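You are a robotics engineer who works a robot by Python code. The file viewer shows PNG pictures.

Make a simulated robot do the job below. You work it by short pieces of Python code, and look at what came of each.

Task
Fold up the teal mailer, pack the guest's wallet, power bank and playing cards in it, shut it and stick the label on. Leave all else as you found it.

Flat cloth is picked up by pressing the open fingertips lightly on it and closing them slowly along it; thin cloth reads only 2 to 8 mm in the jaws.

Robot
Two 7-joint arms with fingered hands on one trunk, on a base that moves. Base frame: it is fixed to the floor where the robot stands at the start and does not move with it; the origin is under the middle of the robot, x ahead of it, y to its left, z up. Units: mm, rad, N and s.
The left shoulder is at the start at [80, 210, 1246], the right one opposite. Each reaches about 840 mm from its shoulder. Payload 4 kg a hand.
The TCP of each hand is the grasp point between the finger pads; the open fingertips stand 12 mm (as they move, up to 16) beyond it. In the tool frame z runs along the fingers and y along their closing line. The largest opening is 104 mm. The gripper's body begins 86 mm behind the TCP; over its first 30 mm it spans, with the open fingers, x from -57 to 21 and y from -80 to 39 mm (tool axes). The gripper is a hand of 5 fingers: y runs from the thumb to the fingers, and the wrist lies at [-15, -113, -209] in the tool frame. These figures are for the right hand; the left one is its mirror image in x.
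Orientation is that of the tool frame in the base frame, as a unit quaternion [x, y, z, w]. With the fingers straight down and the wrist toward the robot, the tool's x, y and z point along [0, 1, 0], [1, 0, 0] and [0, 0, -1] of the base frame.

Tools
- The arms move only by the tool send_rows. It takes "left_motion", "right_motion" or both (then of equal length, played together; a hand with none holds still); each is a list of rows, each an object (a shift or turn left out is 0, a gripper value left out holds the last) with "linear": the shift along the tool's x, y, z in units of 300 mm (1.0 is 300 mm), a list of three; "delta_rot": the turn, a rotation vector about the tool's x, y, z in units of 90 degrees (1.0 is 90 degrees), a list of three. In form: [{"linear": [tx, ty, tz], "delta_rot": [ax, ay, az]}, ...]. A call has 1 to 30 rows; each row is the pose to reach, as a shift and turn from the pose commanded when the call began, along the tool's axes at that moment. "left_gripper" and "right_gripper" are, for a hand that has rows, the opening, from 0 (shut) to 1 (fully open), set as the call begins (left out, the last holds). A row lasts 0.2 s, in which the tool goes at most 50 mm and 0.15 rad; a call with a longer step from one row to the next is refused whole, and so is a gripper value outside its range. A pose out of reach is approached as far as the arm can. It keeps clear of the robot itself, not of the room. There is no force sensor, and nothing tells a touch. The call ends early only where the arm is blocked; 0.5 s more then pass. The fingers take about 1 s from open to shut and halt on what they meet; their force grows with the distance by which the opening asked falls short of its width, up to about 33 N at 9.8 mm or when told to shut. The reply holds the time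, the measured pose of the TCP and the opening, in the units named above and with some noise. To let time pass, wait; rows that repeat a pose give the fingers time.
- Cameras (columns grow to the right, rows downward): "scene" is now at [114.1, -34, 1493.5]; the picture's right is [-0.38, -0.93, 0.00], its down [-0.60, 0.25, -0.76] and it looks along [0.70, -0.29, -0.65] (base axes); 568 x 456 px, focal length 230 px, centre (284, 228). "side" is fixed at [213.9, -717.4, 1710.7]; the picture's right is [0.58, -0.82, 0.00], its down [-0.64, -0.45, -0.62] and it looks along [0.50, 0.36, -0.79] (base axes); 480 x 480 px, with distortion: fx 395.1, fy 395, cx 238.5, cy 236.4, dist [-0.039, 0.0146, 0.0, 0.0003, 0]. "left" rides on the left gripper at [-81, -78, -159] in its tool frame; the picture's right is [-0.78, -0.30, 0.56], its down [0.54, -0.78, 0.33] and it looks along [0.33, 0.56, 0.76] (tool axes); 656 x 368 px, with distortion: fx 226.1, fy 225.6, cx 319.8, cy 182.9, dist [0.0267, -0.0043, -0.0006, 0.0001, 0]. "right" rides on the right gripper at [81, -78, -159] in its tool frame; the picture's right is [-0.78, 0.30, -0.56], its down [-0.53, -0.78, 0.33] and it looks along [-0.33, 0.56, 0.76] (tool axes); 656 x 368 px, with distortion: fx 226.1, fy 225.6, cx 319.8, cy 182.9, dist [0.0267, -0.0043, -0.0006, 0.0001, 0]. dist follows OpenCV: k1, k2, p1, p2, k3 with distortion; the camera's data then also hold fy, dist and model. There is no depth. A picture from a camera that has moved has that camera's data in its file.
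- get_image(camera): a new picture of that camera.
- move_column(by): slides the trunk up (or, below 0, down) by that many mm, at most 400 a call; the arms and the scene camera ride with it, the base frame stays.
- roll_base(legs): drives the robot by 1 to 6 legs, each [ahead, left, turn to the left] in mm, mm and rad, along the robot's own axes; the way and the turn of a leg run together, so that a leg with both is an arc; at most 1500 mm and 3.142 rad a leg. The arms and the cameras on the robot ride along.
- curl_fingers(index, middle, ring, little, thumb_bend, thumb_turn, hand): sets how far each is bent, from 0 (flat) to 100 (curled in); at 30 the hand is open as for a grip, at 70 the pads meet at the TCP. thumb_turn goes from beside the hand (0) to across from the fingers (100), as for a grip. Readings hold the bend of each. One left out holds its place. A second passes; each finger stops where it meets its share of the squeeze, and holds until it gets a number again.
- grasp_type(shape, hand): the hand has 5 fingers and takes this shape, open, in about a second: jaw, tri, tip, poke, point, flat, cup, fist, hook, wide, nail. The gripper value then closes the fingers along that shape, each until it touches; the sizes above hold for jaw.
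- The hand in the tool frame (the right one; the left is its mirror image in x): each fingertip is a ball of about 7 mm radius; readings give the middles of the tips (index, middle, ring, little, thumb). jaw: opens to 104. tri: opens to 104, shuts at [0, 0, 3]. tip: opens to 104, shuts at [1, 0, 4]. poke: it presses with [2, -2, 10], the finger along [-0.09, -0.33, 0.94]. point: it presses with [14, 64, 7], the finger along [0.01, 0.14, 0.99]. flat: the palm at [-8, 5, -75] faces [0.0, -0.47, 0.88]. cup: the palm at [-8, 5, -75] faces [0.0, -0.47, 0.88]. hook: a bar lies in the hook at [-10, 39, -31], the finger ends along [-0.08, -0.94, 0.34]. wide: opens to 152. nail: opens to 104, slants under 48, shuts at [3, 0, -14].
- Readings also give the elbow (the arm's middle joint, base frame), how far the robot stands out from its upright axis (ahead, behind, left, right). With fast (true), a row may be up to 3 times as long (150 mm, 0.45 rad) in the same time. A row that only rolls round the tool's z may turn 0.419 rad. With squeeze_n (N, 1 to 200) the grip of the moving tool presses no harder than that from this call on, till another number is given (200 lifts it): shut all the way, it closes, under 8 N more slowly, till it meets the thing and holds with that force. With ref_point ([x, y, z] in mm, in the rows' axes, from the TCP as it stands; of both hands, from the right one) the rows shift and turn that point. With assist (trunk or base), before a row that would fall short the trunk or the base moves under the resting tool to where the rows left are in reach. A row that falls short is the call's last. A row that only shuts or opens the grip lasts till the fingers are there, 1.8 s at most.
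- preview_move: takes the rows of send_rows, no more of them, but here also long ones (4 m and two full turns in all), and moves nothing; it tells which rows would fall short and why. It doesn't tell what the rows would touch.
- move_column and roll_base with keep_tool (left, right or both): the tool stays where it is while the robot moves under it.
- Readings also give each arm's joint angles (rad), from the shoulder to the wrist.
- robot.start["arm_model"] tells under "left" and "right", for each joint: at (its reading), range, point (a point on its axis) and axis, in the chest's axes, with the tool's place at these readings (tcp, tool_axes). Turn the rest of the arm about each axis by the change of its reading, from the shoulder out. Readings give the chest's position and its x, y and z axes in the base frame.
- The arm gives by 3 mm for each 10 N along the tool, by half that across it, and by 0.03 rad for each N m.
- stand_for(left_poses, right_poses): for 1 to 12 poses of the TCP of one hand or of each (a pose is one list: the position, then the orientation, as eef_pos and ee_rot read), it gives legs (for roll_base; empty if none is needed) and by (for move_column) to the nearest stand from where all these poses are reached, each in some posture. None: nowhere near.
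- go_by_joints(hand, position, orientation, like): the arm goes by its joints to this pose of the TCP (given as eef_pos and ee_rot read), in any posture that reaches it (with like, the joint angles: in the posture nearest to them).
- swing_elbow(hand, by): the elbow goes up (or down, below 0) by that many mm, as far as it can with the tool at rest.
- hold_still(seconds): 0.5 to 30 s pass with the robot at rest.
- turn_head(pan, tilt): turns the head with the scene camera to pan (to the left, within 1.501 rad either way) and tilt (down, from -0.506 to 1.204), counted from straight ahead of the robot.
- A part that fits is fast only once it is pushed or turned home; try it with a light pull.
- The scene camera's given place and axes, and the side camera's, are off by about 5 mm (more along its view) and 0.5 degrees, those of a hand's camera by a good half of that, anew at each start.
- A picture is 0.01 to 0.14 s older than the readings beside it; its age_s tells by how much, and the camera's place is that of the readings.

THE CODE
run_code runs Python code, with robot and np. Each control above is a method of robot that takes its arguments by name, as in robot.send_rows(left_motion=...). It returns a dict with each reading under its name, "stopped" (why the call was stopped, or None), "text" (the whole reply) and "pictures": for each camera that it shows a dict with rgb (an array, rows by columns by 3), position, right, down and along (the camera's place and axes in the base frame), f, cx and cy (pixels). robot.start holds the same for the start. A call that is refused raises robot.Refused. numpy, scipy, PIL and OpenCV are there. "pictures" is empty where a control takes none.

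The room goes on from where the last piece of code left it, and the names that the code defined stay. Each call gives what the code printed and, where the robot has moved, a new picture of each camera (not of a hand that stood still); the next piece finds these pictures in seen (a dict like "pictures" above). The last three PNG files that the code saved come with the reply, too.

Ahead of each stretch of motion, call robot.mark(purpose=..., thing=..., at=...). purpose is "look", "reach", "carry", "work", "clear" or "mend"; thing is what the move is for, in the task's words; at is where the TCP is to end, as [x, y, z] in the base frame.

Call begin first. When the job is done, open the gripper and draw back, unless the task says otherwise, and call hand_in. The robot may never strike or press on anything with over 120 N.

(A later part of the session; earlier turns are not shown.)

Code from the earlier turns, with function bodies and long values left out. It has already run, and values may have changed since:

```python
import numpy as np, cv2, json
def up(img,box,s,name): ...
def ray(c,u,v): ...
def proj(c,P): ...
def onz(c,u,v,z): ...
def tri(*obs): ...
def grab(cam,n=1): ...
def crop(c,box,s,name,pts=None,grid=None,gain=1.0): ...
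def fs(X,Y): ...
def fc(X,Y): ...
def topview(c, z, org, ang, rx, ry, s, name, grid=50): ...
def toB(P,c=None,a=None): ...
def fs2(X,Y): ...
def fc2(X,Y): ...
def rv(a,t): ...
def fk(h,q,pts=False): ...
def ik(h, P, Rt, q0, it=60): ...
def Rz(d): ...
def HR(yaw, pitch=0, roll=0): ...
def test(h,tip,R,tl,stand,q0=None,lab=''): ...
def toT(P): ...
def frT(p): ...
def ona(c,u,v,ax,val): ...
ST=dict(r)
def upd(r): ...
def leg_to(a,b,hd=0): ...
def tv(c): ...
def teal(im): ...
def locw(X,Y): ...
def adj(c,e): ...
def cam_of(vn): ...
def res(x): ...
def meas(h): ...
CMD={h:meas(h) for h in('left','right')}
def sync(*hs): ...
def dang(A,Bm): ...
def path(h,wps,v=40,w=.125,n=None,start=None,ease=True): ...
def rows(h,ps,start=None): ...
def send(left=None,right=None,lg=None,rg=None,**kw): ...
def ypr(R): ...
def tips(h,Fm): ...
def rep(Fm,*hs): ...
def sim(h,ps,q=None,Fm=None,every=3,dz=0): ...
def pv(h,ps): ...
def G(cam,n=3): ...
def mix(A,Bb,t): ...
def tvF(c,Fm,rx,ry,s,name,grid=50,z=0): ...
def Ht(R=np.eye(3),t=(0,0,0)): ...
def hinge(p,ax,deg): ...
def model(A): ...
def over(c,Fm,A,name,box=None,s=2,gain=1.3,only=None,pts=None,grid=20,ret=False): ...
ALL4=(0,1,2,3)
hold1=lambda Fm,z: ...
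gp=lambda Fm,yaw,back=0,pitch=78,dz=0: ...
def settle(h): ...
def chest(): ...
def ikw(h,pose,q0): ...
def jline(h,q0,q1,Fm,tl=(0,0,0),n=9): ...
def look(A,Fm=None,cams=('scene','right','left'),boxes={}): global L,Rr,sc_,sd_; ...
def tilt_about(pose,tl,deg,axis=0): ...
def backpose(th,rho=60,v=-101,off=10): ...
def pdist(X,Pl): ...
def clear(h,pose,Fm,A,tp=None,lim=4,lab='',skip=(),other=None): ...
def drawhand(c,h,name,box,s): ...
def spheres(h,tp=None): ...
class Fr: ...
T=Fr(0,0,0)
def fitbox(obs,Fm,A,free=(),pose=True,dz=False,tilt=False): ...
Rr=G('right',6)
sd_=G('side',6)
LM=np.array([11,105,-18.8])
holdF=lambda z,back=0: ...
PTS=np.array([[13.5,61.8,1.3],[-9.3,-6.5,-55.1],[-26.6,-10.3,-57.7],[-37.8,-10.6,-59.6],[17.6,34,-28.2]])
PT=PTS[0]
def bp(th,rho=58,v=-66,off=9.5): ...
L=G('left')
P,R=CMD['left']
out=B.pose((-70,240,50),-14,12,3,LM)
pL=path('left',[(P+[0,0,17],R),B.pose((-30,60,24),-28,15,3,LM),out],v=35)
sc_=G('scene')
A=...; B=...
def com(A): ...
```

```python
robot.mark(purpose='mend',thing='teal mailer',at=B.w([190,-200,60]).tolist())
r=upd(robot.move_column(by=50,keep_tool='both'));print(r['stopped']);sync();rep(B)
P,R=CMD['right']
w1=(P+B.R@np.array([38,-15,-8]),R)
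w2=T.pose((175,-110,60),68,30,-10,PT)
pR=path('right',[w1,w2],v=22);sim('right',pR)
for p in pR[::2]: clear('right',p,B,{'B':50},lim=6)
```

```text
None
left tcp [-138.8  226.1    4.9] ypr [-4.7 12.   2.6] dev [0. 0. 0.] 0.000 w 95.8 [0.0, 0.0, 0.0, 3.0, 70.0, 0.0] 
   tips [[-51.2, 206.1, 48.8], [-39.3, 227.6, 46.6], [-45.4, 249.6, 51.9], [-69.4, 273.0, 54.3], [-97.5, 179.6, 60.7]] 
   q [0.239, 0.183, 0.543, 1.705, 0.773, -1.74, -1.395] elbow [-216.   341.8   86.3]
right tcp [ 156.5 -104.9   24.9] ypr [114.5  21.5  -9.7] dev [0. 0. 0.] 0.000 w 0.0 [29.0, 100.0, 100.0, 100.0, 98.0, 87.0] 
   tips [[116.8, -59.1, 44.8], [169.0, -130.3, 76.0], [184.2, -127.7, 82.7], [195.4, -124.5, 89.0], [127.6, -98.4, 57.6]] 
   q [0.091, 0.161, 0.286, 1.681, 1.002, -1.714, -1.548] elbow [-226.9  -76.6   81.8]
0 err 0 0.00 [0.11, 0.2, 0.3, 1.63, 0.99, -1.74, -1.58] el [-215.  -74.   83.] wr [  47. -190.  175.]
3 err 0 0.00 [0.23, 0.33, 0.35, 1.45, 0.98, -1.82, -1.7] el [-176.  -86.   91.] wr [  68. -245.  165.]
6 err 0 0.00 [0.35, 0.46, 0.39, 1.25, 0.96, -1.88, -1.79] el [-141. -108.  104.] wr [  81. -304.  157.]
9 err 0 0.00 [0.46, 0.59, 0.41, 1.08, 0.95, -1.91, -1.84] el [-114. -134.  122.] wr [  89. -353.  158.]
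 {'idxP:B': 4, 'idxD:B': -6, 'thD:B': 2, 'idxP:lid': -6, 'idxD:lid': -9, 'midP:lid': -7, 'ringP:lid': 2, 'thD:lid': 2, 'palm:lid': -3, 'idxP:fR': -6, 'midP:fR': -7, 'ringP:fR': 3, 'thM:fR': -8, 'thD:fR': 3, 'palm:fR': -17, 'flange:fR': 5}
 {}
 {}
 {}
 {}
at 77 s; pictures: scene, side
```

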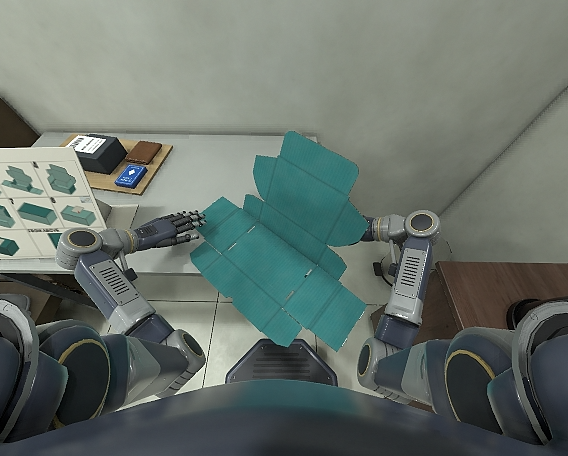

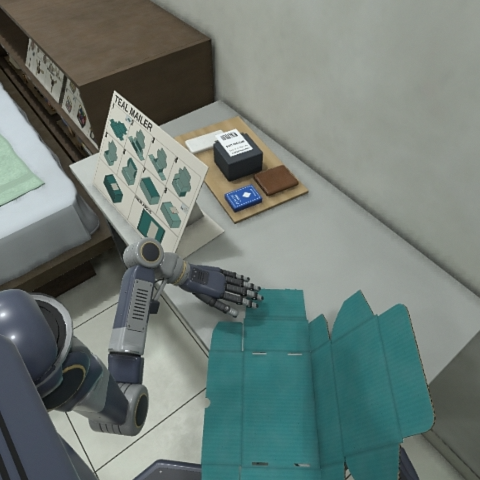

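```python
lp=lambda Fm,p,yaw=-30,pitch=8:Fm.pose(p,yaw,pitch,3,LM)
pL=path('left',[lp(B,(-5,60,40),-22,10),lp(B,(48,-88,20),-32,6)],v=35)
sim('left',pL)
for p in pL[::2]+pL[-1:]: clear('left',p,B,{'B':62},lim=6)
r=send(left=pL,right=pR);rep(B)
look({'B':52},cams=('right','side','left'))
```

```text
0 err 0 0.00 [0.21, 0.15, 0.53, 1.74, 0.79, -1.73, -1.38] el [-231.  340.   81.] wr [-29. 536. 187.]
3 err 0 0.00 [0.07, -0.05, 0.41, 1.92, 0.84, -1.68, -1.33] el [-290.  334.   81.] wr [-41. 463. 189.]
6 err 0 0.00 [-0.1, -0.18, 0.21, 2.03, 0.76, -1.52, -1.19] el [-332.  346.   89.] wr [-50. 376. 190.]
9 err 0 0.00 [-0.24, -0.18, 0.01, 2.02, 0.61, -1.39, -1.02] el [-331.  361.   89.] wr [-54. 298. 187.]
 {}
 {}
 {}
 {}
 {}
 {}
left tcp [-42.4 -41.6  -8.4] ypr [-32.    5.8   3.1] dev [1.5 0.1 1.8] 0.003 w 95.8 [0.0, 0.0, 0.0, 3.0, 70.0, 0.0] 
   tips [[29.9, -101.7, 25.6], [50.0, -87.7, 22.5], [55.1, -65.7, 28.8], [44.7, -34.2, 34.1], [-22.1, -105.2, 41.9]] 
   q [-0.225, -0.188, 0.002, 2.03, 0.609, -1.398, -1.023] elbow [-332.6  356.5   91. ]
right tcp [ 314.2 -182.9   33.6] ypr [107.5  29.9  -9.9] dev [ 0.  -0.8  0.4] 0.002 w 0.0 [29.0, 100.0, 100.0, 100.0, 98.0, 87.0] 
   tips [[281.1, -137.2, 62.0], [326.2, -216.1, 80.1], [341.8, -215.9, 86.2], [353.5, -214.6, 92.3], [287.4, -178.2, 68.4]] 
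   q [0.456, 0.578, 0.398, 1.101, 0.962, -1.915, -1.829] elbow [-116.3 -136.6  119.2]
at 80 s; pictures: scene, right, left, side, a.png, b.png, c.png
```

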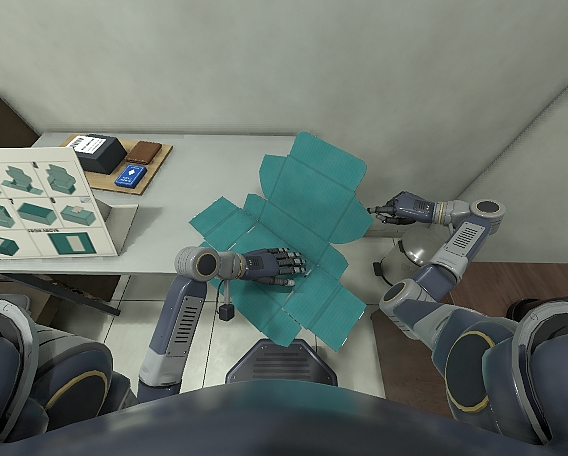

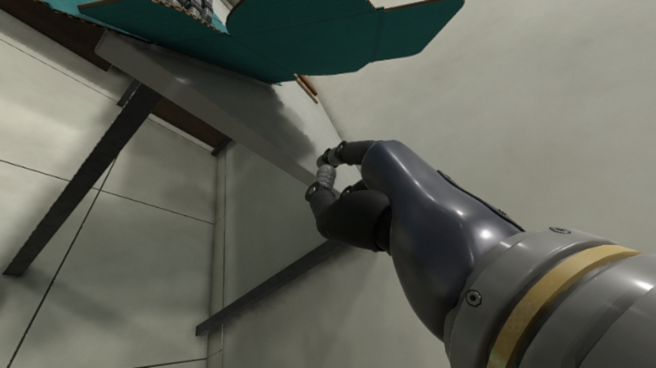

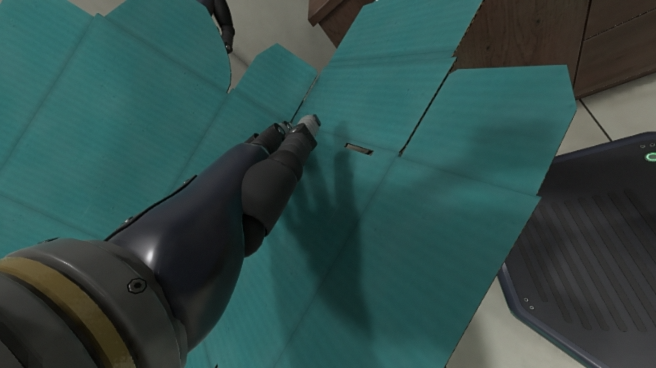

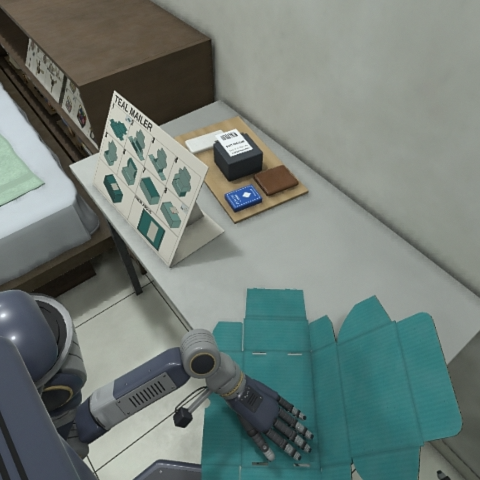

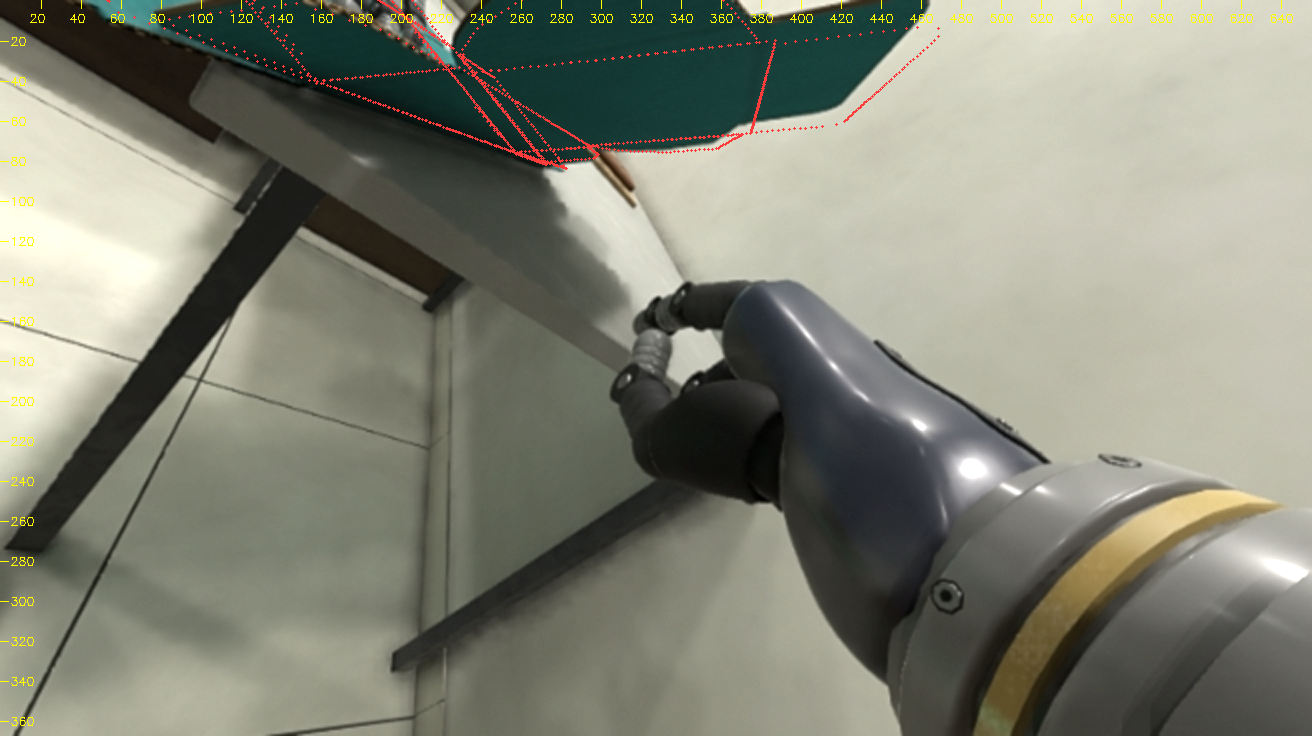

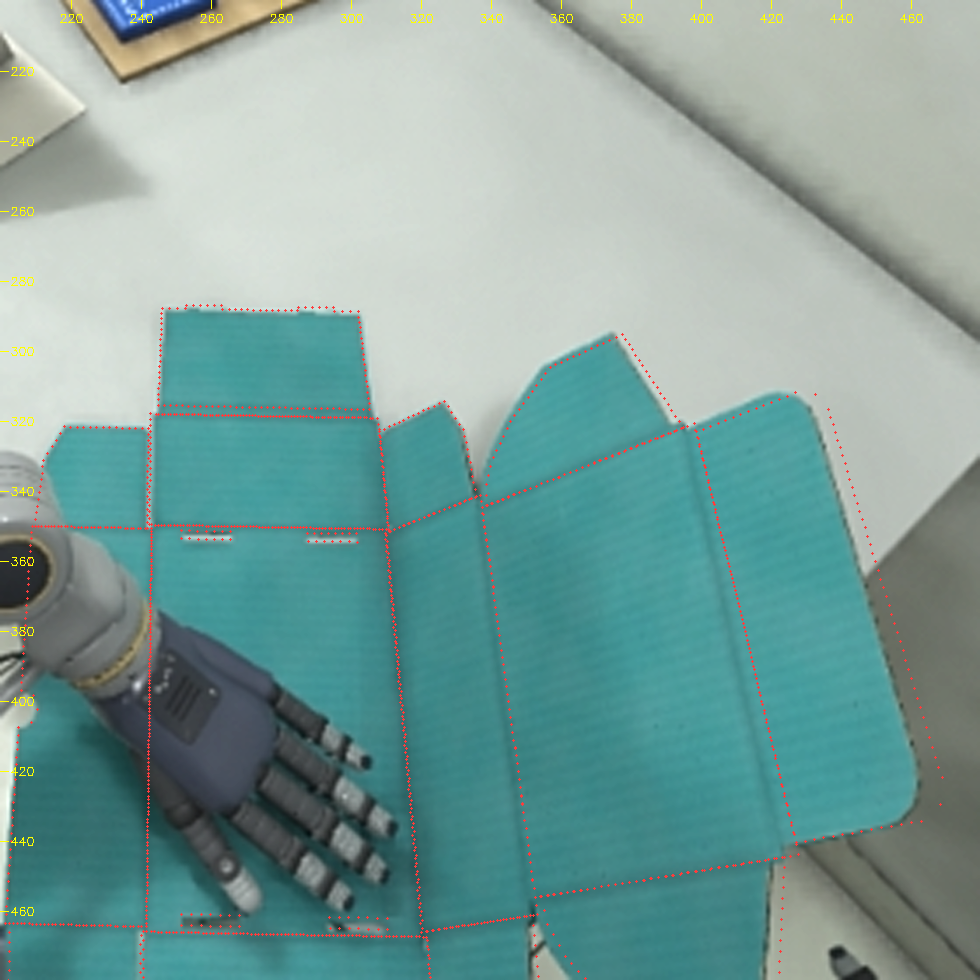

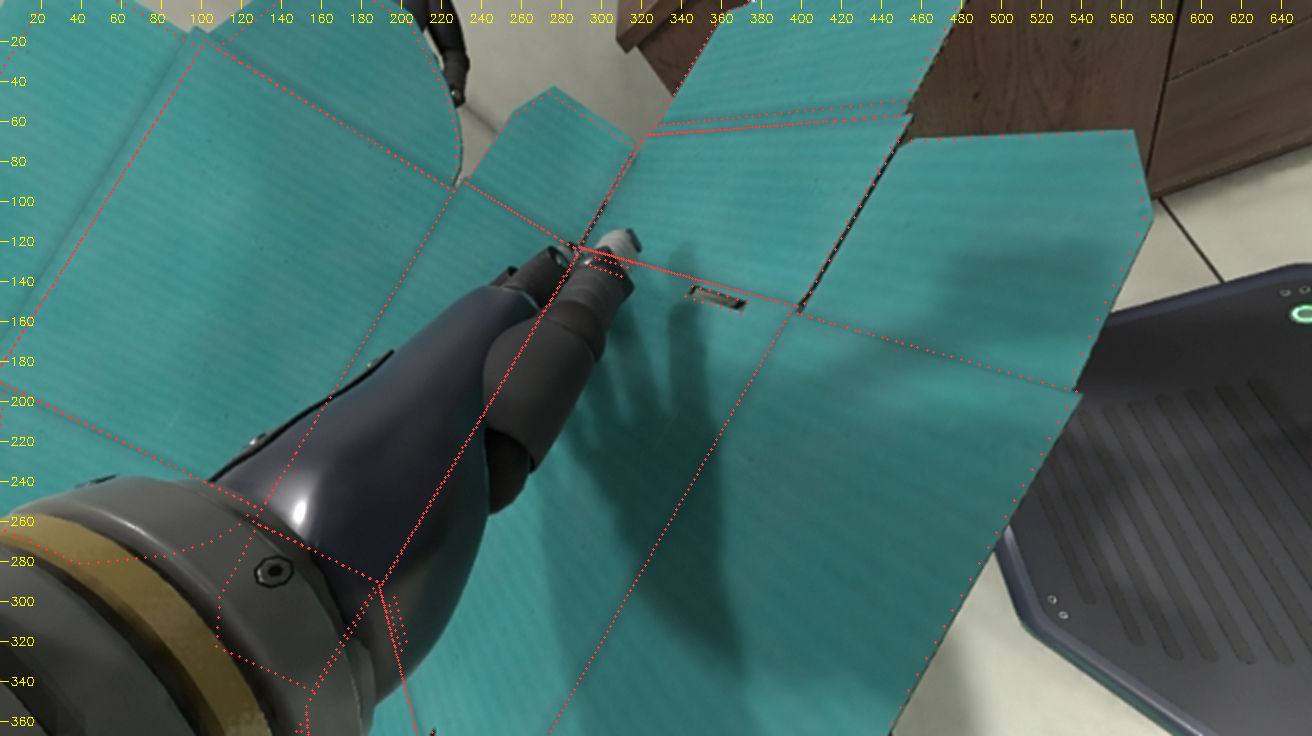

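```python
sync()
robot.mark(purpose='mend',thing='teal mailer',at=T.pose((165,38,12),-58,6,3,LM)[0].tolist())
c0=T.l(B.w([72,-92,0]))
pL=path('left',[T.pose((c0[0],c0[1],12),-70,6,3,LM),T.pose((110,44,12),-64,6,3,LM),T.pose((165,38,12),-58,6,3,LM)],v=18)
r=send(left=pL);rep(T,'left')
Bg=Fr(105,140,-18)
look({'B':52},Bg,cams=('scene','side','left'))
```

```text
left tcp [102.1 120.6 -18. ] ypr [-57.9   6.    3.1] dev [-0.6  0.7  0.2] 0.002 w 95.8 [0.0, 0.0, 0.0, 3.0, 70.0, 0.0] 
   tips [[140.7, 35.0, 16.3], [165.0, 38.8, 13.2], [178.0, 57.4, 17.3], [183.4, 89.9, 25.5], [92.4, 54.7, 32.4]] 
   q [-0.279, 0.148, -0.082, 1.686, 0.438, -1.208, -0.702] elbow [-232.   336.6   81.5]
at 82 s; pictures: scene, left, side, a.png, b.png, c.png
```

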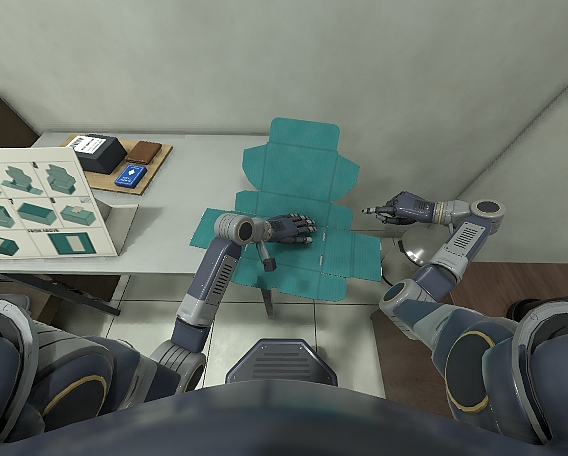

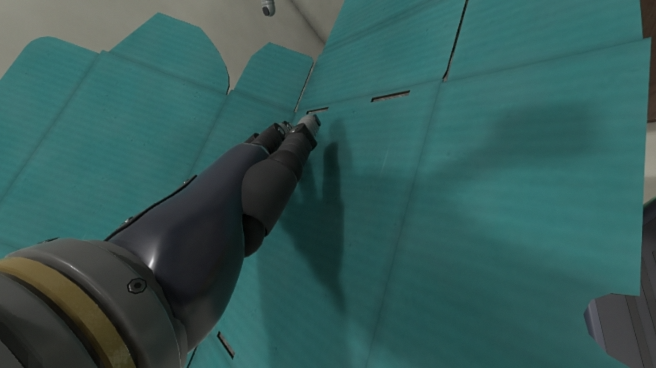

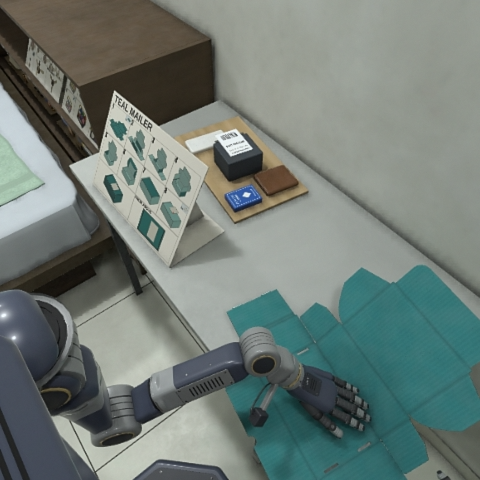

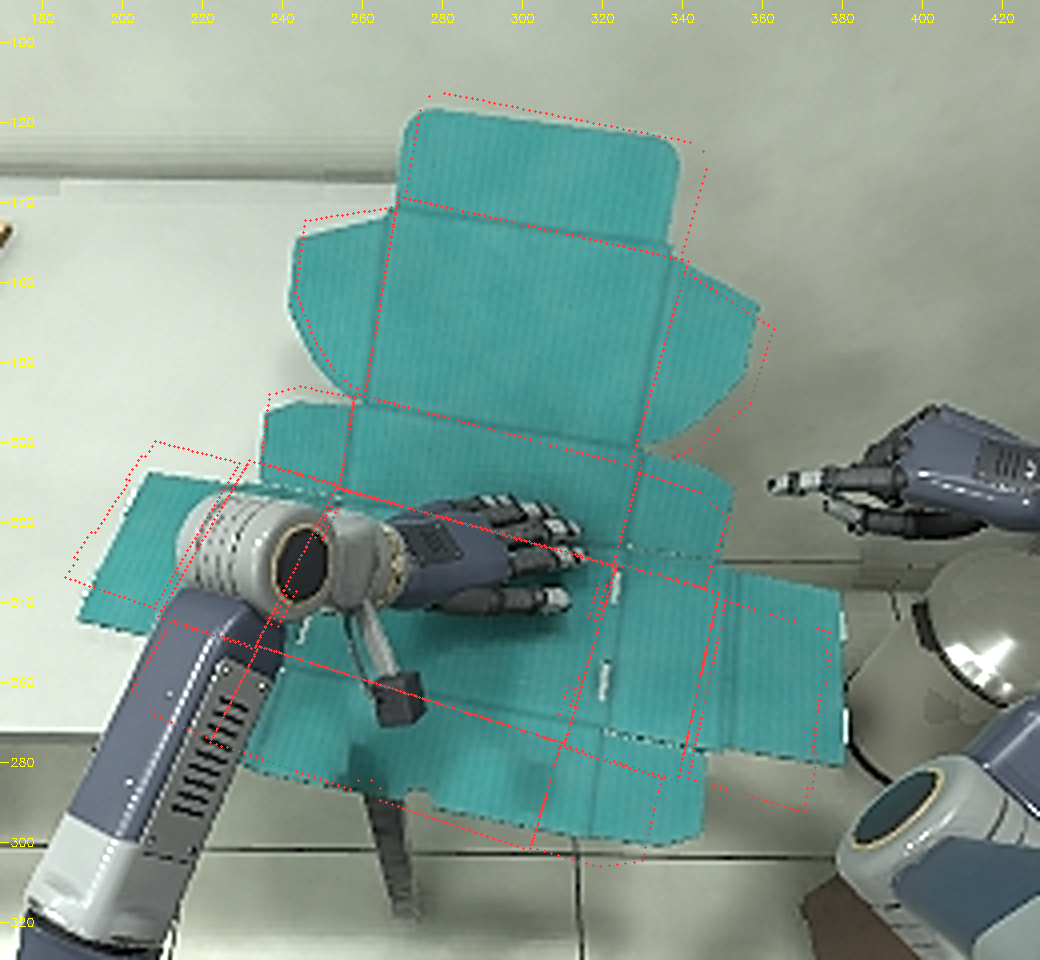

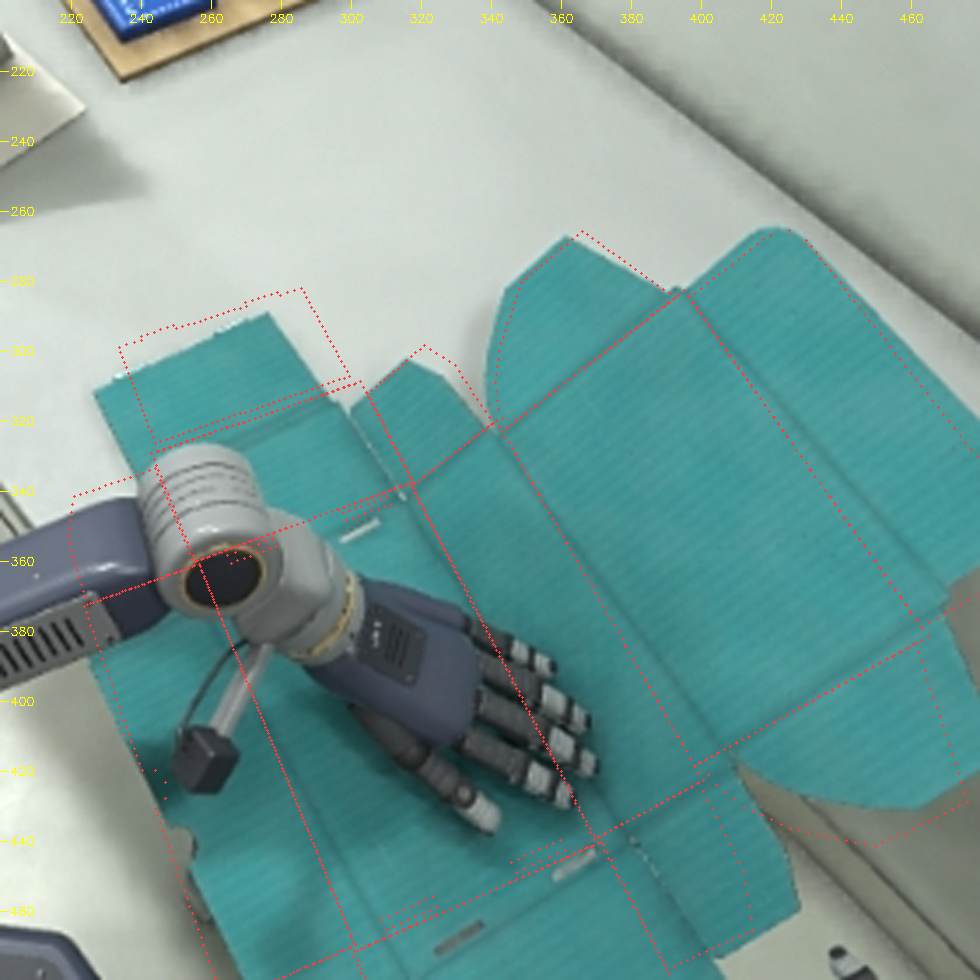

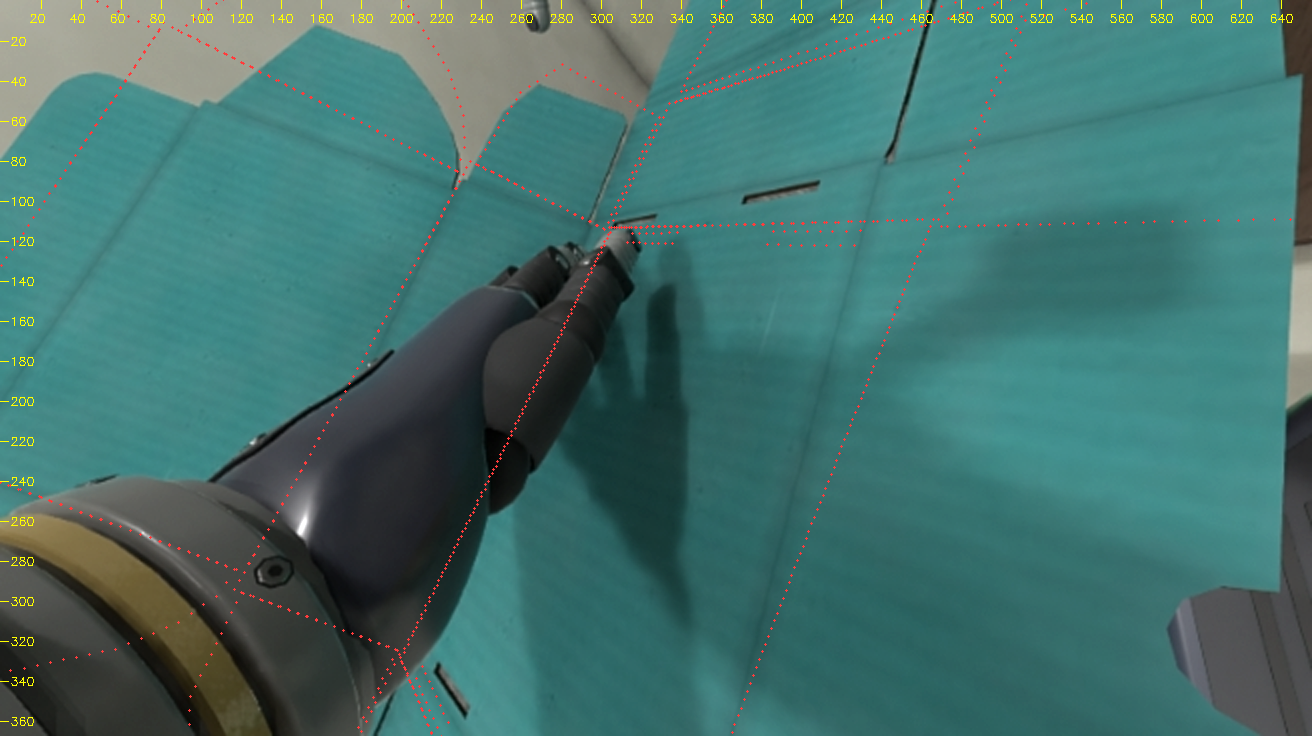

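```python
B,A=fitbox([(L,(317,109.5),'slotR1',ALL4),(L,(390,96),'slotR-1',ALL4),(L,(225,345),'slotL-1',ALL4),(L,(650,37),'F',1),(L,(639,294),'F',2),(sd_,(276.3,288.7),'iL',10),(sd_,(226,311),'iL',1),(sd_,(361,267),'fL',5),(sd_,(392.5,281),'lid',2),(sd_,(302,350.5),'slotL1',ALL4),(sd_,(363.5,446),'slotR1',ALL4),(sd_,(330.5,467.3),'slotR-1',ALL4),(L,(158,12),'fR',5),(L,(101.5,49.5),'lid',1)],Fr(107,125,-9),{'B':52},free=['B','lid','F'])
JAWL=np.array([[-5.9,57.9,2.9],[10.4,58.4,4.5],[28.5,60.1,-.6],[43.5,57.3,-19.3],[-.6,-58.8,1.6]])
wingL=lambda z:B.pose((0,243,z),-12,1.3,0)
for th in(100,120,135,150,178): clear('left',wingL(11),B,{'B':th},tp=JAWL,lim=15,lab=th,skip=('iL','sL','oL'))
pL=path('left',[lp(B,(20,20,50),-35,4),B.pose((-10,200,60),-18,2),wingL(32)]);sim('left',pL)
for p in pL[::2]: clear('left',p,B,{'B':55},lim=6)
def bp(th,rho=60,v=-50,off=9):
    t=np.radians(th);p=(76.5+rho*np.cos(t)+off*np.sin(t),v,-1+rho*np.sin(t)-off*np.cos(t))
    return B.pose(p,np.interp(th,[43,90,135,175],[106,102,100,92]),np.interp(th,[43,70,100,135,175],[46,40,32,22,18]),np.interp(th,[43,100,175],[-15,-15,-5]),PT)
q=None
for th in(50,75,90,120,150,176):
    clear('right',bp(th),B,{'B':th},tp=PTS,lab=th);q=sim('right',[bp(th)],q)
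```

```text
Fr(109.9,114.9,-13.8,z0.0,rx0.0,ry0.0) {'B': 38.2, 'lid': 9.2, 'F': 2.3} res [2.4, -7.0, 2.2, -5.5, 52.7, 57.2, 3.0, -4.4, -27.1, -5.1, 9.3, -0.2, 8.4, -1.7, 12.1, 3.4, 11.5, 5.1, 7.8, 1.5, 3.7, 4.0, 1.6, 2.5, 8.8, -10.7, 10.8, -12.4]
100 {'idxD:table': 4, 'midD:table': 3, 'ringD:table': 8, 'thD:table': 2}
120 {'idxD:table': 4, 'midD:table': 3, 'ringD:table': 8, 'thD:table': 2}
135 {'idxD:table': 4, 'midD:table': 3, 'ringD:table': 8, 'thD:table': 2}
150 {'idxD:table': 4, 'midD:table': 3, 'ringD:table': 8, 'thD:table': 2}
178 {'idxD:table': 4, 'midD:table': 3, 'ringD:table': 8, 'thD:table': 2}
0 err 0 0.00 [-0.26, 0.1, -0.07, 1.77, 0.42, -1.25, -0.68] el [-249.  340.   81.] wr [ 17. 251. 189.]
3 err 0 0.00 [-0.15, 0.0, 0.04, 2.04, 0.4, -1.45, -0.63] el [-277.  343.   81.] wr [-21. 318. 236.]
6 err 0 0.00 [-0.0, 0.31, 0.17, 1.83, 0.39, -1.59, -0.62] el [-186.  338.   90.] wr [ 53. 387. 265.]
8 err 0 0.00 [0.05, 0.32, 0.21, 1.71, 0.36, -1.5, -0.65] el [-182.  341.   91.] wr [ 68. 416. 239.]
 {}
 {}
 {}
 {}
 {}
50 {'idxP:B': -10, 'idxD:B': -10, 'idxP:lid': -10, 'idxD:lid': -10, 'idxP:eBR': 2, 'idxP:fR': -7, 'palm:fR': -7}
0 err 5 0.01 [0.3, 1.01, 0.27, 0.06, 1.03, -1.75, -2.39] el [ -20. -144.  205.] wr [ 237. -233.   77.]
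75 {'idxP:B': -3, 'idxD:B': -3, 'thD:B': 3, 'idxP:lid': -5, 'idxD:lid': -4, 'idxP:fR': -1, 'palm:fR': 0}
0 err 0 0.00 [0.21, 0.74, 0.31, 0.68, 1.06, -1.83, -2.09] el [ -69. -109.  147.] wr [ 207. -226.  115.]
90 {'idxP:B': 2, 'idxD:B': 1, 'thD:B': 3, 'idxP:lid': 0, 'idxD:lid': 1}
0 err 0 0.00 [0.16, 0.63, 0.31, 0.93, 1.06, -1.83, -1.97] el [-94. -97. 128.] wr [ 181. -218.  137.]
120 {'idxD:B': 1}
0 err 0 0.00 [0.11, 0.49, 0.29, 1.25, 1.0, -1.83, -1.77] el [-131.  -85.  107.] wr [ 141. -197.  170.]
150 {'idxD:B': 1}
0 err 0 0.00 [0.07, 0.36, 0.28, 1.43, 0.94, -1.79, -1.63] el [-166.  -78.   94.] wr [ 106. -178.  175.]
176 {'idxD:base': 3, 'idxD:B': 1}
0 err 0 0.00 [0.04, 0.27, 0.29, 1.5, 0.9, -1.72, -1.56] el [-194.  -75.   87.] wr [  83. -168.  160.]
at 82 s; pictures: none, as the robot has not moved
```

```python
B,A=fitbox([(L,(317,109.5),'slotR1',ALL4),(L,(390,96),'slotR-1',ALL4),(L,(225,345),'slotL1',ALL4),(L,(650,37),'F',1),(L,(639,294),'F',2),(sd_,(276.3,288.7),'iL',10),(sd_,(226,311),'iL',1),(sd_,(361,267),'fL',5),(sd_,(392.5,281),'lid',2),(sd_,(302,350.5),'slotL1',ALL4),(sd_,(363.5,446),'slotR1',ALL4),(sd_,(330.5,467.3),'slotR-1',ALL4),(L,(158,12),'fR',5),(L,(101.5,49.5),'lid',1)],Fr(107,125,-9),{'B':52},free=['B','lid','F'])
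def bp(th,rho=60,v=None,off=9):
    v=np.interp(th,[35,55,80],[-85,-70,-50]) if v is None else v
    t=np.radians(th);p=(76.5+rho*np.cos(t)+off*np.sin(t),v,-1+rho*np.sin(t)-off*np.cos(t))
    return B.pose(p,np.interp(th,[35,90,135,175],[98,100,100,92]),np.interp(th,[35,70,100,135,175],[44,40,32,22,18]),np.interp(th,[35,100,175],[-12,-15,-5]),PT)
pR=path('right',[bp(32,v=-200),bp(32)],v=30)
for p in pR[::2]+pR[-1:]: clear('right',p,B,A,lim=5)
pS=path('right',[bp(t) for t in list(range(40,171,10))+[176]],v=14,w=.08,start=pR[-1])
sim('right',pR+pS,every=4);pv('right',pR+pS)
```

```text
Fr(105.3,123.4,-10.7,z0.0,rx0.0,ry0.0) {'B': 37.0, 'lid': 12.3, 'F': -0.2} res [-0.7, 0.9, 0.5, 0.0, 0.6, -1.7, 0.4, 0.2, 0.1, 0.1, -0.3, -0.4, -0.2, 0.7, 0.4, -0.5, -0.1, -0.2, 0.9, 0.2, 0.7, -0.7, 0.1, -0.1, -0.3, 1.3, -0.7, -0.3]
 {}
 {}
 {}
 {'idxP:eBR': -1, 'idxD:eBR': -4}
 {'idxP:B': -7, 'idxD:B': -9, 'idxP:lid': 0, 'idxD:lid': -1, 'idxP:eBR': -8, 'idxD:eBR': -6, 'palm:eBR': 0, 'idxP:fR': -1, 'idxD:fR': -1, 'midP:fR': 2, 'palm:fR': 5}
 {'idxP:B': -7, 'idxD:B': -9, 'idxP:lid': 0, 'idxD:lid': -1, 'idxP:eBR': -8, 'idxD:eBR': -6, 'palm:eBR': 0, 'idxP:fR': -1, 'idxD:fR': -1, 'midP:fR': 2, 'palm:fR': 5}
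0 err 0 0.00 [0.48, 0.63, 0.38, 0.95, 0.96, -1.91, -1.92] el [-106. -145.  128.] wr [ 105. -359.  141.]
3 err 16 0.04 [0.58, 1.01, 0.29, 0.06, 0.88, -1.85, -2.39] el [ -46. -205.  205.] wr [ 177. -361.   77.]
4 err 23 0.06 [0.55, 1.01, 0.32, 0.06, 0.88, -1.85, -2.4] el [ -42. -198.  205.] wr [ 185. -348.   78.]
5 err 21 0.05 [0.51, 1.0, 0.34, 0.06, 0.88, -1.82, -2.39] el [ -37. -188.  205.] wr [ 195. -329.   76.]
6 err 15 0.04 [0.45, 1.0, 0.37, 0.06, 0.88, -1.78, -2.38] el [ -33. -175.  203.] wr [ 206. -303.   71.]
7 err 9 0.02 [0.38, 0.98, 0.39, 0.06, 0.9, -1.74, -2.37] el [ -28. -159.  200.] wr [ 216. -271.   66.]
8 err 6 0.02 [0.35, 0.98, 0.4, 0.06, 0.9, -1.72, -2.36] el [ -26. -151.  199.] wr [ 221. -255.   63.]
12 err 0 0.00 [0.16, 0.77, 0.45, 0.62, 0.96, -1.84, -2.12] el [ -60. -100.  153.] wr [ 209. -225.  104.]
16 err 0 0.00 [0.01, 0.55, 0.44, 1.16, 0.94, -1.87, -1.86] el [-113.  -70.  116.] wr [ 158. -191.  163.]
20 err 0 0.00 [-0.07, 0.37, 0.43, 1.43, 0.87, -1.82, -1.65] el [-164.  -63.   95.] wr [ 108. -166.  171.]
22 err 0 0.00 [-0.09, 0.31, 0.43, 1.46, 0.85, -1.77, -1.61] el [-182.  -63.   90.] wr [  94. -161.  160.]
right hand would fall short: row 4, 5, 6, 7, 8, 9 (row 4: joint 4 at its end (1 is at the shoulder); short by 11.0 mm and 0.087 rad; another posture of the arm reaches the last pose; with assist the robot looks for a place from which the rows are in reach)
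right fingertips at the last pose, as now bent (base frame): [[494.0, -772.0, 857.0], [477.0, -856.0, 892.0], [488.0, -866.0, 898.0], [498.0, -872.0, 903.0], [472.0, -804.0, 872.0]]
at 82 s; pictures: scene, side
```

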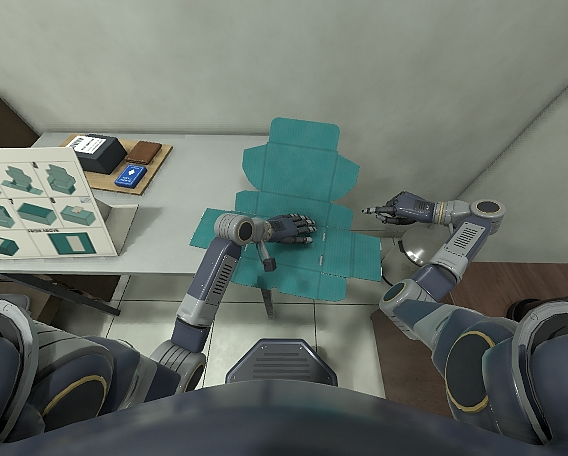

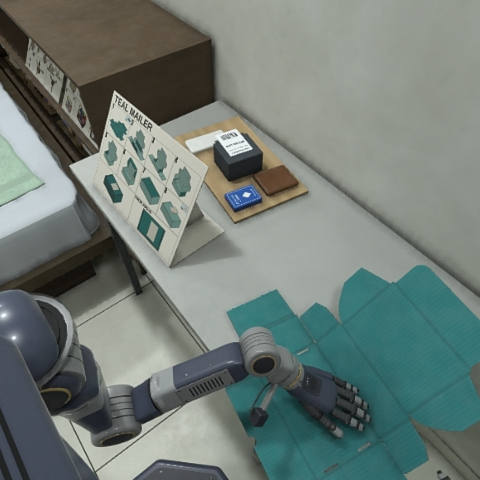

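```python
robot.mark(purpose='reach',thing='teal mailer left wing',at=wingL(7)[0].tolist())
pL=path('left',[lp(B,(35,-50,35),-42,4),B.pose((-10,190,62),-18,2),wingL(38)])
r=send(left=pL)
r=upd(robot.grasp_type(shape='jaw',hand='left'))
r=upd(robot.roll_base(legs=[[45,0,0]],keep_tool='both'));print(r['stopped'],T.l(np.r_[ST['robot x, y, heading'][:2],0]))
sync();rep(B)
look({'B':52},cams=('right','side','left'))
```

```text
None [-289.4  136.8 -842.3]
left tcp [ -0.3 245.6  35.3] ypr [-11.8   1.5  -0.2] dev [0. 0. 0.] 0.000 w 101.7 [31.0, 30.0, 30.0, 32.0, 30.0, 97.0] 
   tips [[55.3, 227.8, 33.8], [61.1, 243.6, 32.3], [63.9, 261.1, 36.8], [62.5, 276.2, 53.7], [-57.8, 257.9, 32.2]] 
   q [0.086, 0.12, 0.23, 1.953, 0.4, -1.539, -0.625] elbow [-197.2  337.8   81.6]
right tcp [ 120.  -272.8   33. ] ypr [78.6 29.9 -9.8] dev [0. 0. 0.] 0.000 w 0.0 [29.0, 100.0, 100.0, 100.0, 98.0, 87.0] 
   tips [[113.1, -216.7, 61.4], [114.6, -307.7, 79.5], [128.4, -315.0, 85.6], [139.3, -319.5, 91.7], [98.9, -255.8, 67.9]] 
   q [0.475, 0.464, 0.424, 1.265, 1.005, -1.998, -1.806] elbow [-100.  -123.6  103.7]
at 87 s; pictures: scene, left, side, a.png, b.png, c.png
```

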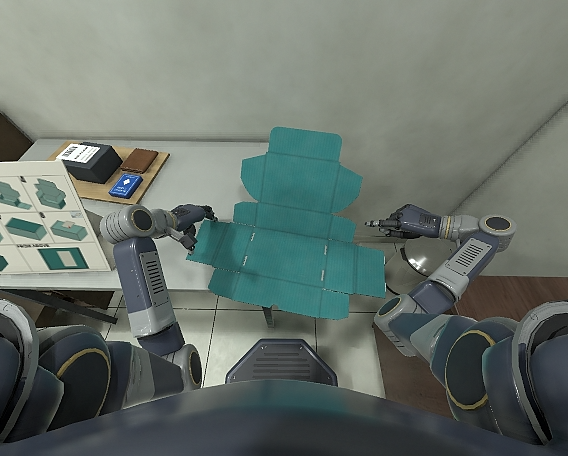

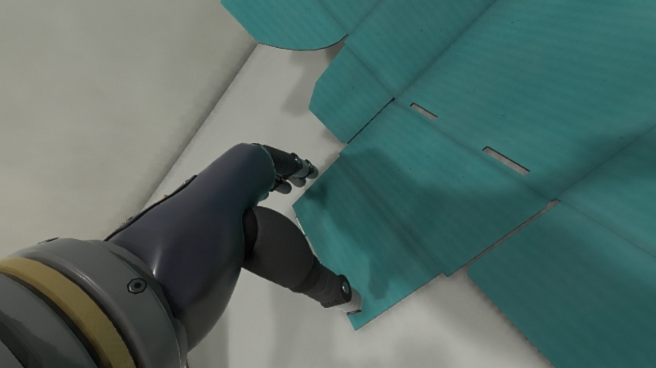

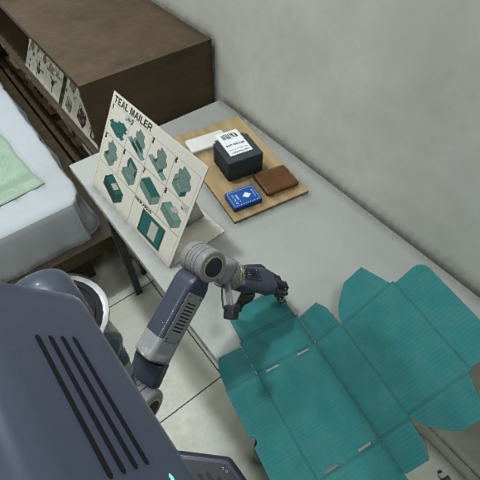

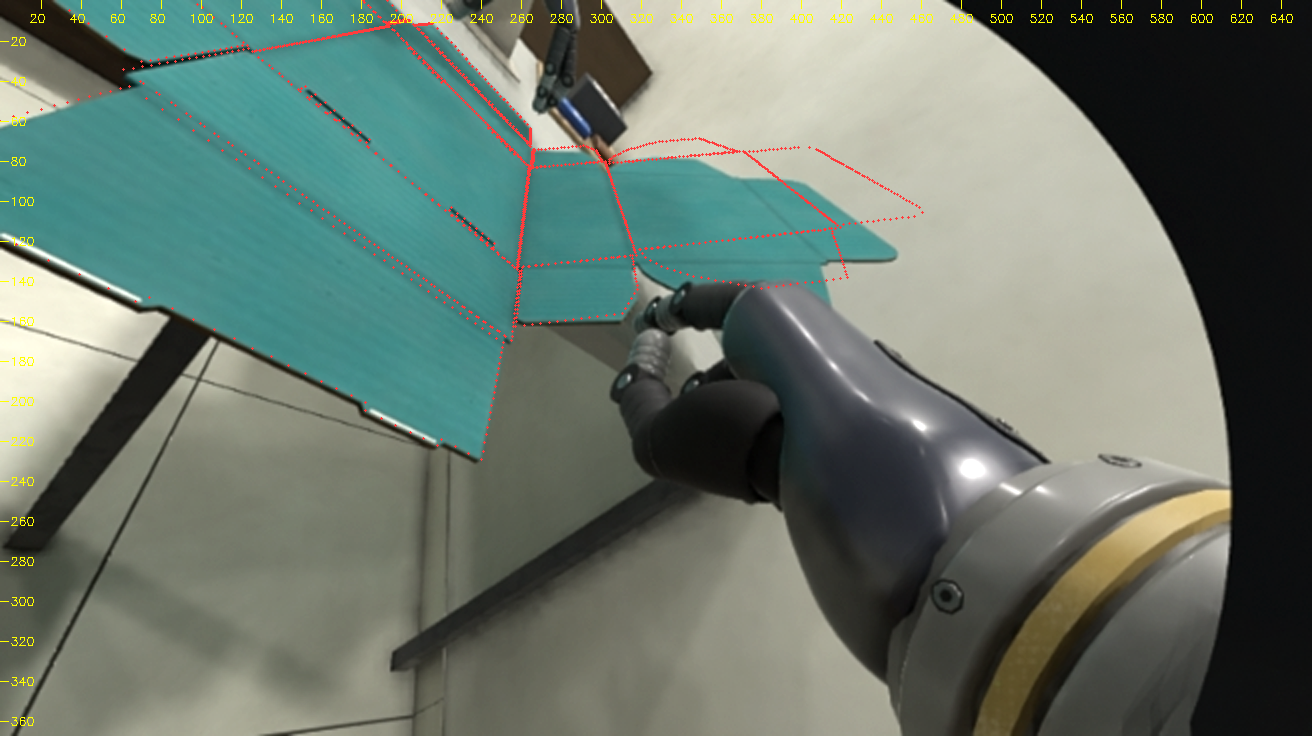

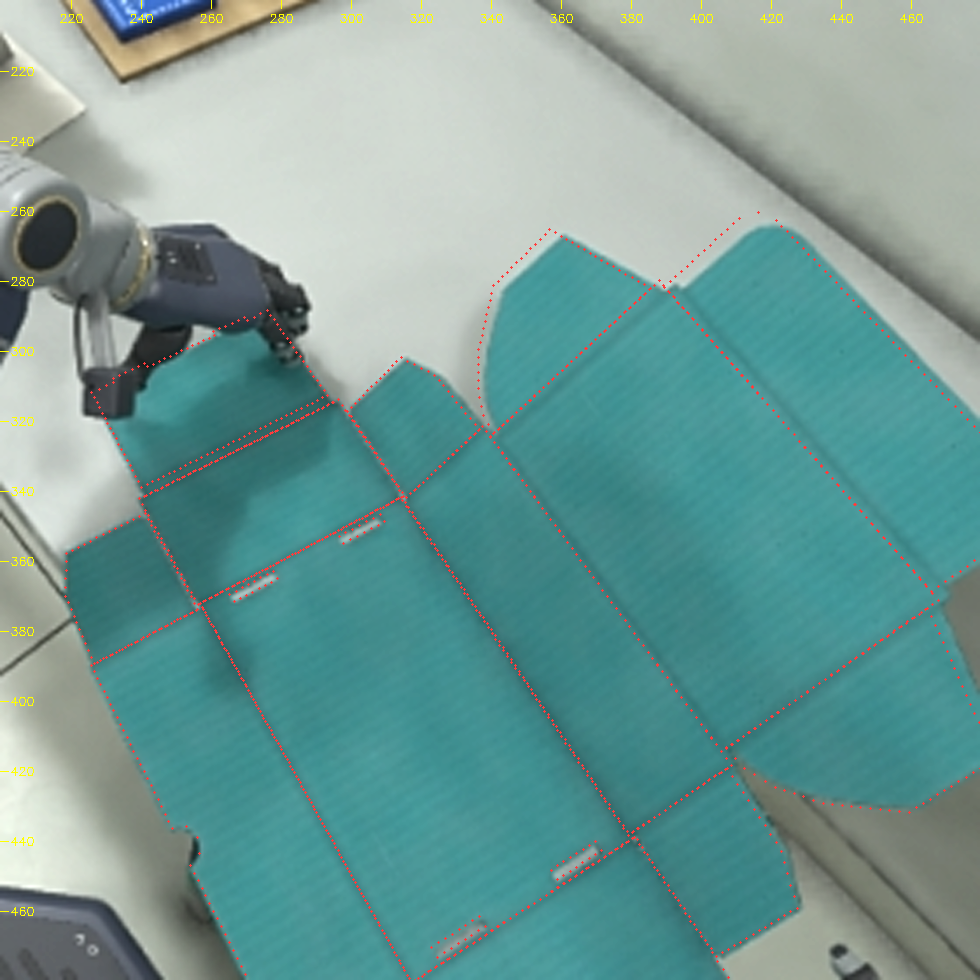

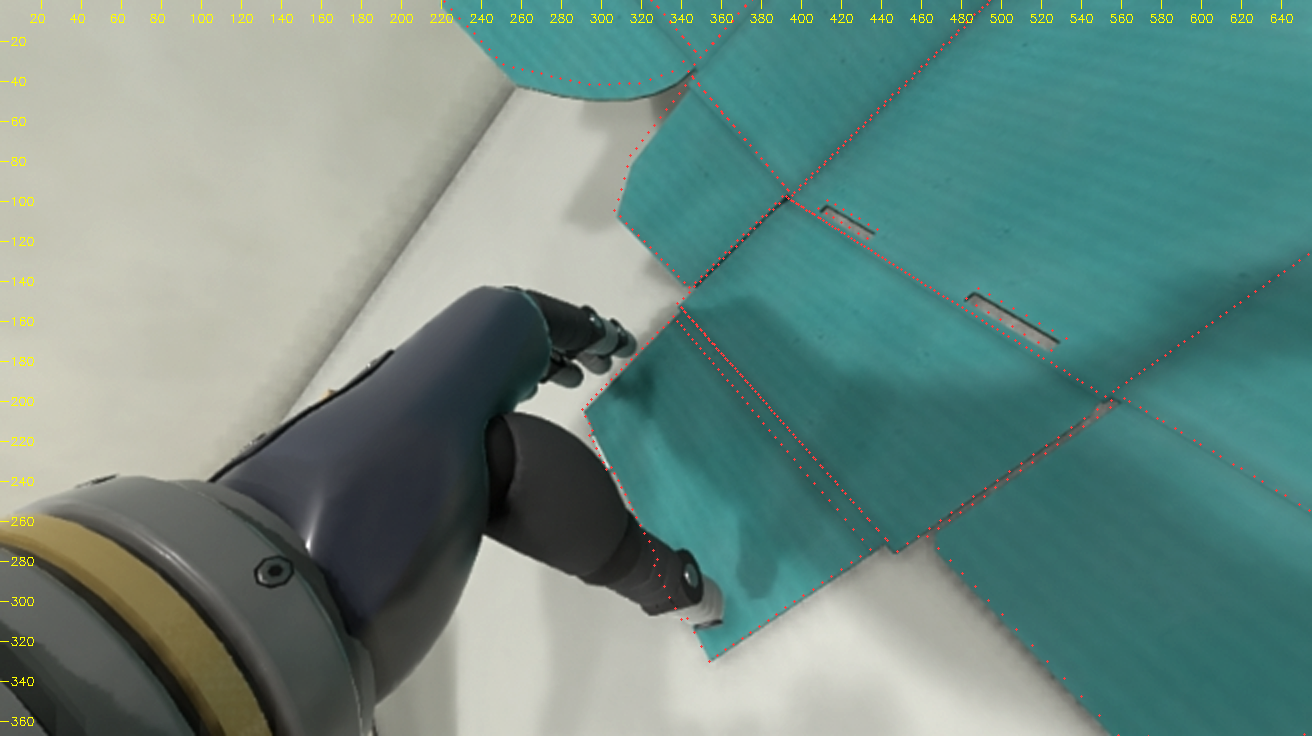

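```python
A={'B':47}
def bp(th,rho=60,v=None,off=9):
    v=np.interp(th,[35,55,85],[-85,-70,-40]) if v is None else v
    t=np.radians(th);p=(76.5+rho*np.cos(t)+off*np.sin(t),v,-1+rho*np.sin(t)-off*np.cos(t))
    return B.pose(p,np.interp(th,[35,90,135,175],[95,100,100,92]),np.interp(th,[35,70,100,135,175],[46,40,32,22,18]),np.interp(th,[35,100,175],[-12,-15,-5]),PT)
pR=path('right',[bp(30,v=-205),bp(31)],v=30)
for p in pR[::2]+pR[-1:]: clear('right',p,B,A,lim=3)
pS=path('right',[bp(t) for t in range(40,131,10)],v=14,w=.08,start=pR[-1])
pv('right',pR+pS)
pL=path('left',[wingL(20)])+path('left',[wingL(5.5)],v=6,start=wingL(20))
robot.mark(purpose='reach',thing='teal mailer back wall',at=pR[-1][0].tolist())
r=send(left=pL,right=pR);rep(B)
robot.mark(purpose='work',thing='teal mailer back wall',at=bp(176)[0].tolist())
r=send(right=pS);rep(B)
look({'B':128},cams=('right','side','left'))
```

```text
{}
 {}
 {}
 {}
 {'idxP:B': -1, 'idxD:B': 0, 'idxP:eBR': -1, 'idxD:eBR': 0, 'palm:eBR': 2}
 {'idxP:B': -1, 'idxD:B': 0, 'idxP:eBR': -1, 'idxD:eBR': 0, 'palm:eBR': 2}
every row is in reach
right fingertips at the last pose, as now bent (base frame): [[522.0, -775.0, 896.0], [514.0, -863.0, 925.0], [526.0, -872.0, 932.0], [536.0, -876.0, 938.0], [503.0, -812.0, 907.0]]
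!! None
t: 89.3
left_eef_pos: [609.7, -504.2, 852.9]
left_ee_rot: [0.901, 0.433, 0.007, 0.015]
left_width: 97.0
left_shape: jaw
left_bend: [30.0, 30.0, 30.0, 31.0, 33.0, 97.0]
left_fingertips: [[-6.1, 58.0, 3.1], [10.6, 58.4, 3.8], [28.2, 59.7, 0.0], [43.1, 55.9, -18.2], [0.6, -60.0, 0.6]]
left_joint angles: [0.077, 0.066, 0.223, 1.904, 0.41, -1.431, -0.649]
left_elbow: [256.5, -426.5, 922.0]
right_eef_pos: [538.2, -1006.6, 825.8]
right_ee_rot: [0.135, 0.907, 0.361, 0.171]
right_width: 0.0
right_shape: point
right_bend: [29.0, 100.0, 100.0, 100.0, 98.0, 87.0]
right_fingertips: [[12.7, 61.9, -0.2], [-9.5, -7.9, -57.1], [-25.3, -10.0, -62.3], [-37.7, -10.0, -66.9], [17.8, 30.0, -27.1]]
right_joint angles: [0.628, 0.972, 0.281, 0.03, 0.908, -1.909, -2.457]
right_elbow: [294.1, -1005.9, 1038.4]
right hand out of reach, approached as far as the arm can: row 5 (row 5: joint 4 at its end (1 is at the shoulder); short by 5.0 mm and 0.017 rad)
left joints allow a turn about the tool's z of: [3.316, -4.014]
right joints allow a turn about the tool's z of: [5.061, 0.0]
trunk travel left (down, up): [-599.0, 241.0]
robot x, y, heading: [124.3, -596.1, -0.277]
stands out: [553.0, 270.0, 337.0, 549.0]
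chest position: [123.0, -601.5, 1224.3]
chest axes: [[0.9633, -0.2685, -0.0013], [0.2686, 0.9633, 0.0012], [0.001, -0.0015, 1.0]]
head pan, tilt: [0.0, 1.0]
left tcp [  1.  240.9  10.6] ypr [-11.9   1.9  -0. ] dev [ 1.  -2.1  5.1] 0.011 w 97.0 [30.0, 30.0, 30.0, 31.0, 33.0, 97.0] 
   tips [[56.6, 223.0, 9.4], [60.4, 239.2, 8.7], [65.2, 256.2, 12.5], [64.0, 271.7, 30.6], [-57.5, 253.8, 8.0]] 
   q [0.077, 0.066, 0.223, 1.904, 0.41, -1.431, -0.649] elbow [-209.9  336.5   79.7]
right tcp [ 163.7 -239.8  -16.5] ypr [ 94.7  45.8 -12.3] dev [   5.2 -113.     1.1] 0.009 w 0.0 [29.0, 100.0, 100.0, 100.0, 98.0, 87.0] 
   tips [[138.4, -198.7, 24.3], [169.5, -285.9, 18.9], [184.9, -289.9, 24.3], [196.6, -292.2, 30.1], [137.7, -240.4, 19.2]] 
   q [0.628, 0.972, 0.281, 0.03, 0.908, -1.909, -2.457] elbow [ -12.9 -209.7  196.1]
left tcp [  1.4 241.1  10.8] ypr [-12.5   1.6   0.2] dev [ 1.4 -1.9  5.3] 0.011 w 94.1 [30.0, 30.0, 30.0, 31.0, 37.0, 98.0] 
   tips [[56.8, 222.6, 9.3], [60.9, 238.4, 8.0], [65.7, 255.7, 12.6], [65.5, 270.5, 31.5], [-54.7, 254.7, 8.6]] 
   q [0.075, 0.072, 0.222, 1.901, 0.407, -1.436, -0.656] elbow [-208.9  339.6   82.9]
right tcp [  73.3 -206.7   32.2] ypr [ 99.4  23.1 -11. ] dev [   1.1 -113.4    1.8] 0.013 w 96.1 [29.0, 100.0, 100.0, 100.0, 98.0, 87.0] 
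   tips [[47.1, -152.6, 53.7], [78.0, -236.0, 82.5], [93.2, -237.5, 89.4], [104.8, -237.5, 95.9], [46.4, -194.0, 64.9]] 
   q [0.609, 0.398, -0.075, 1.389, 1.134, -2.014, -1.787] elbow [-128.7 -134.1   96.6]
at 100 s; pictures: scene, right, left, side, a.png, b.png, c.png
```

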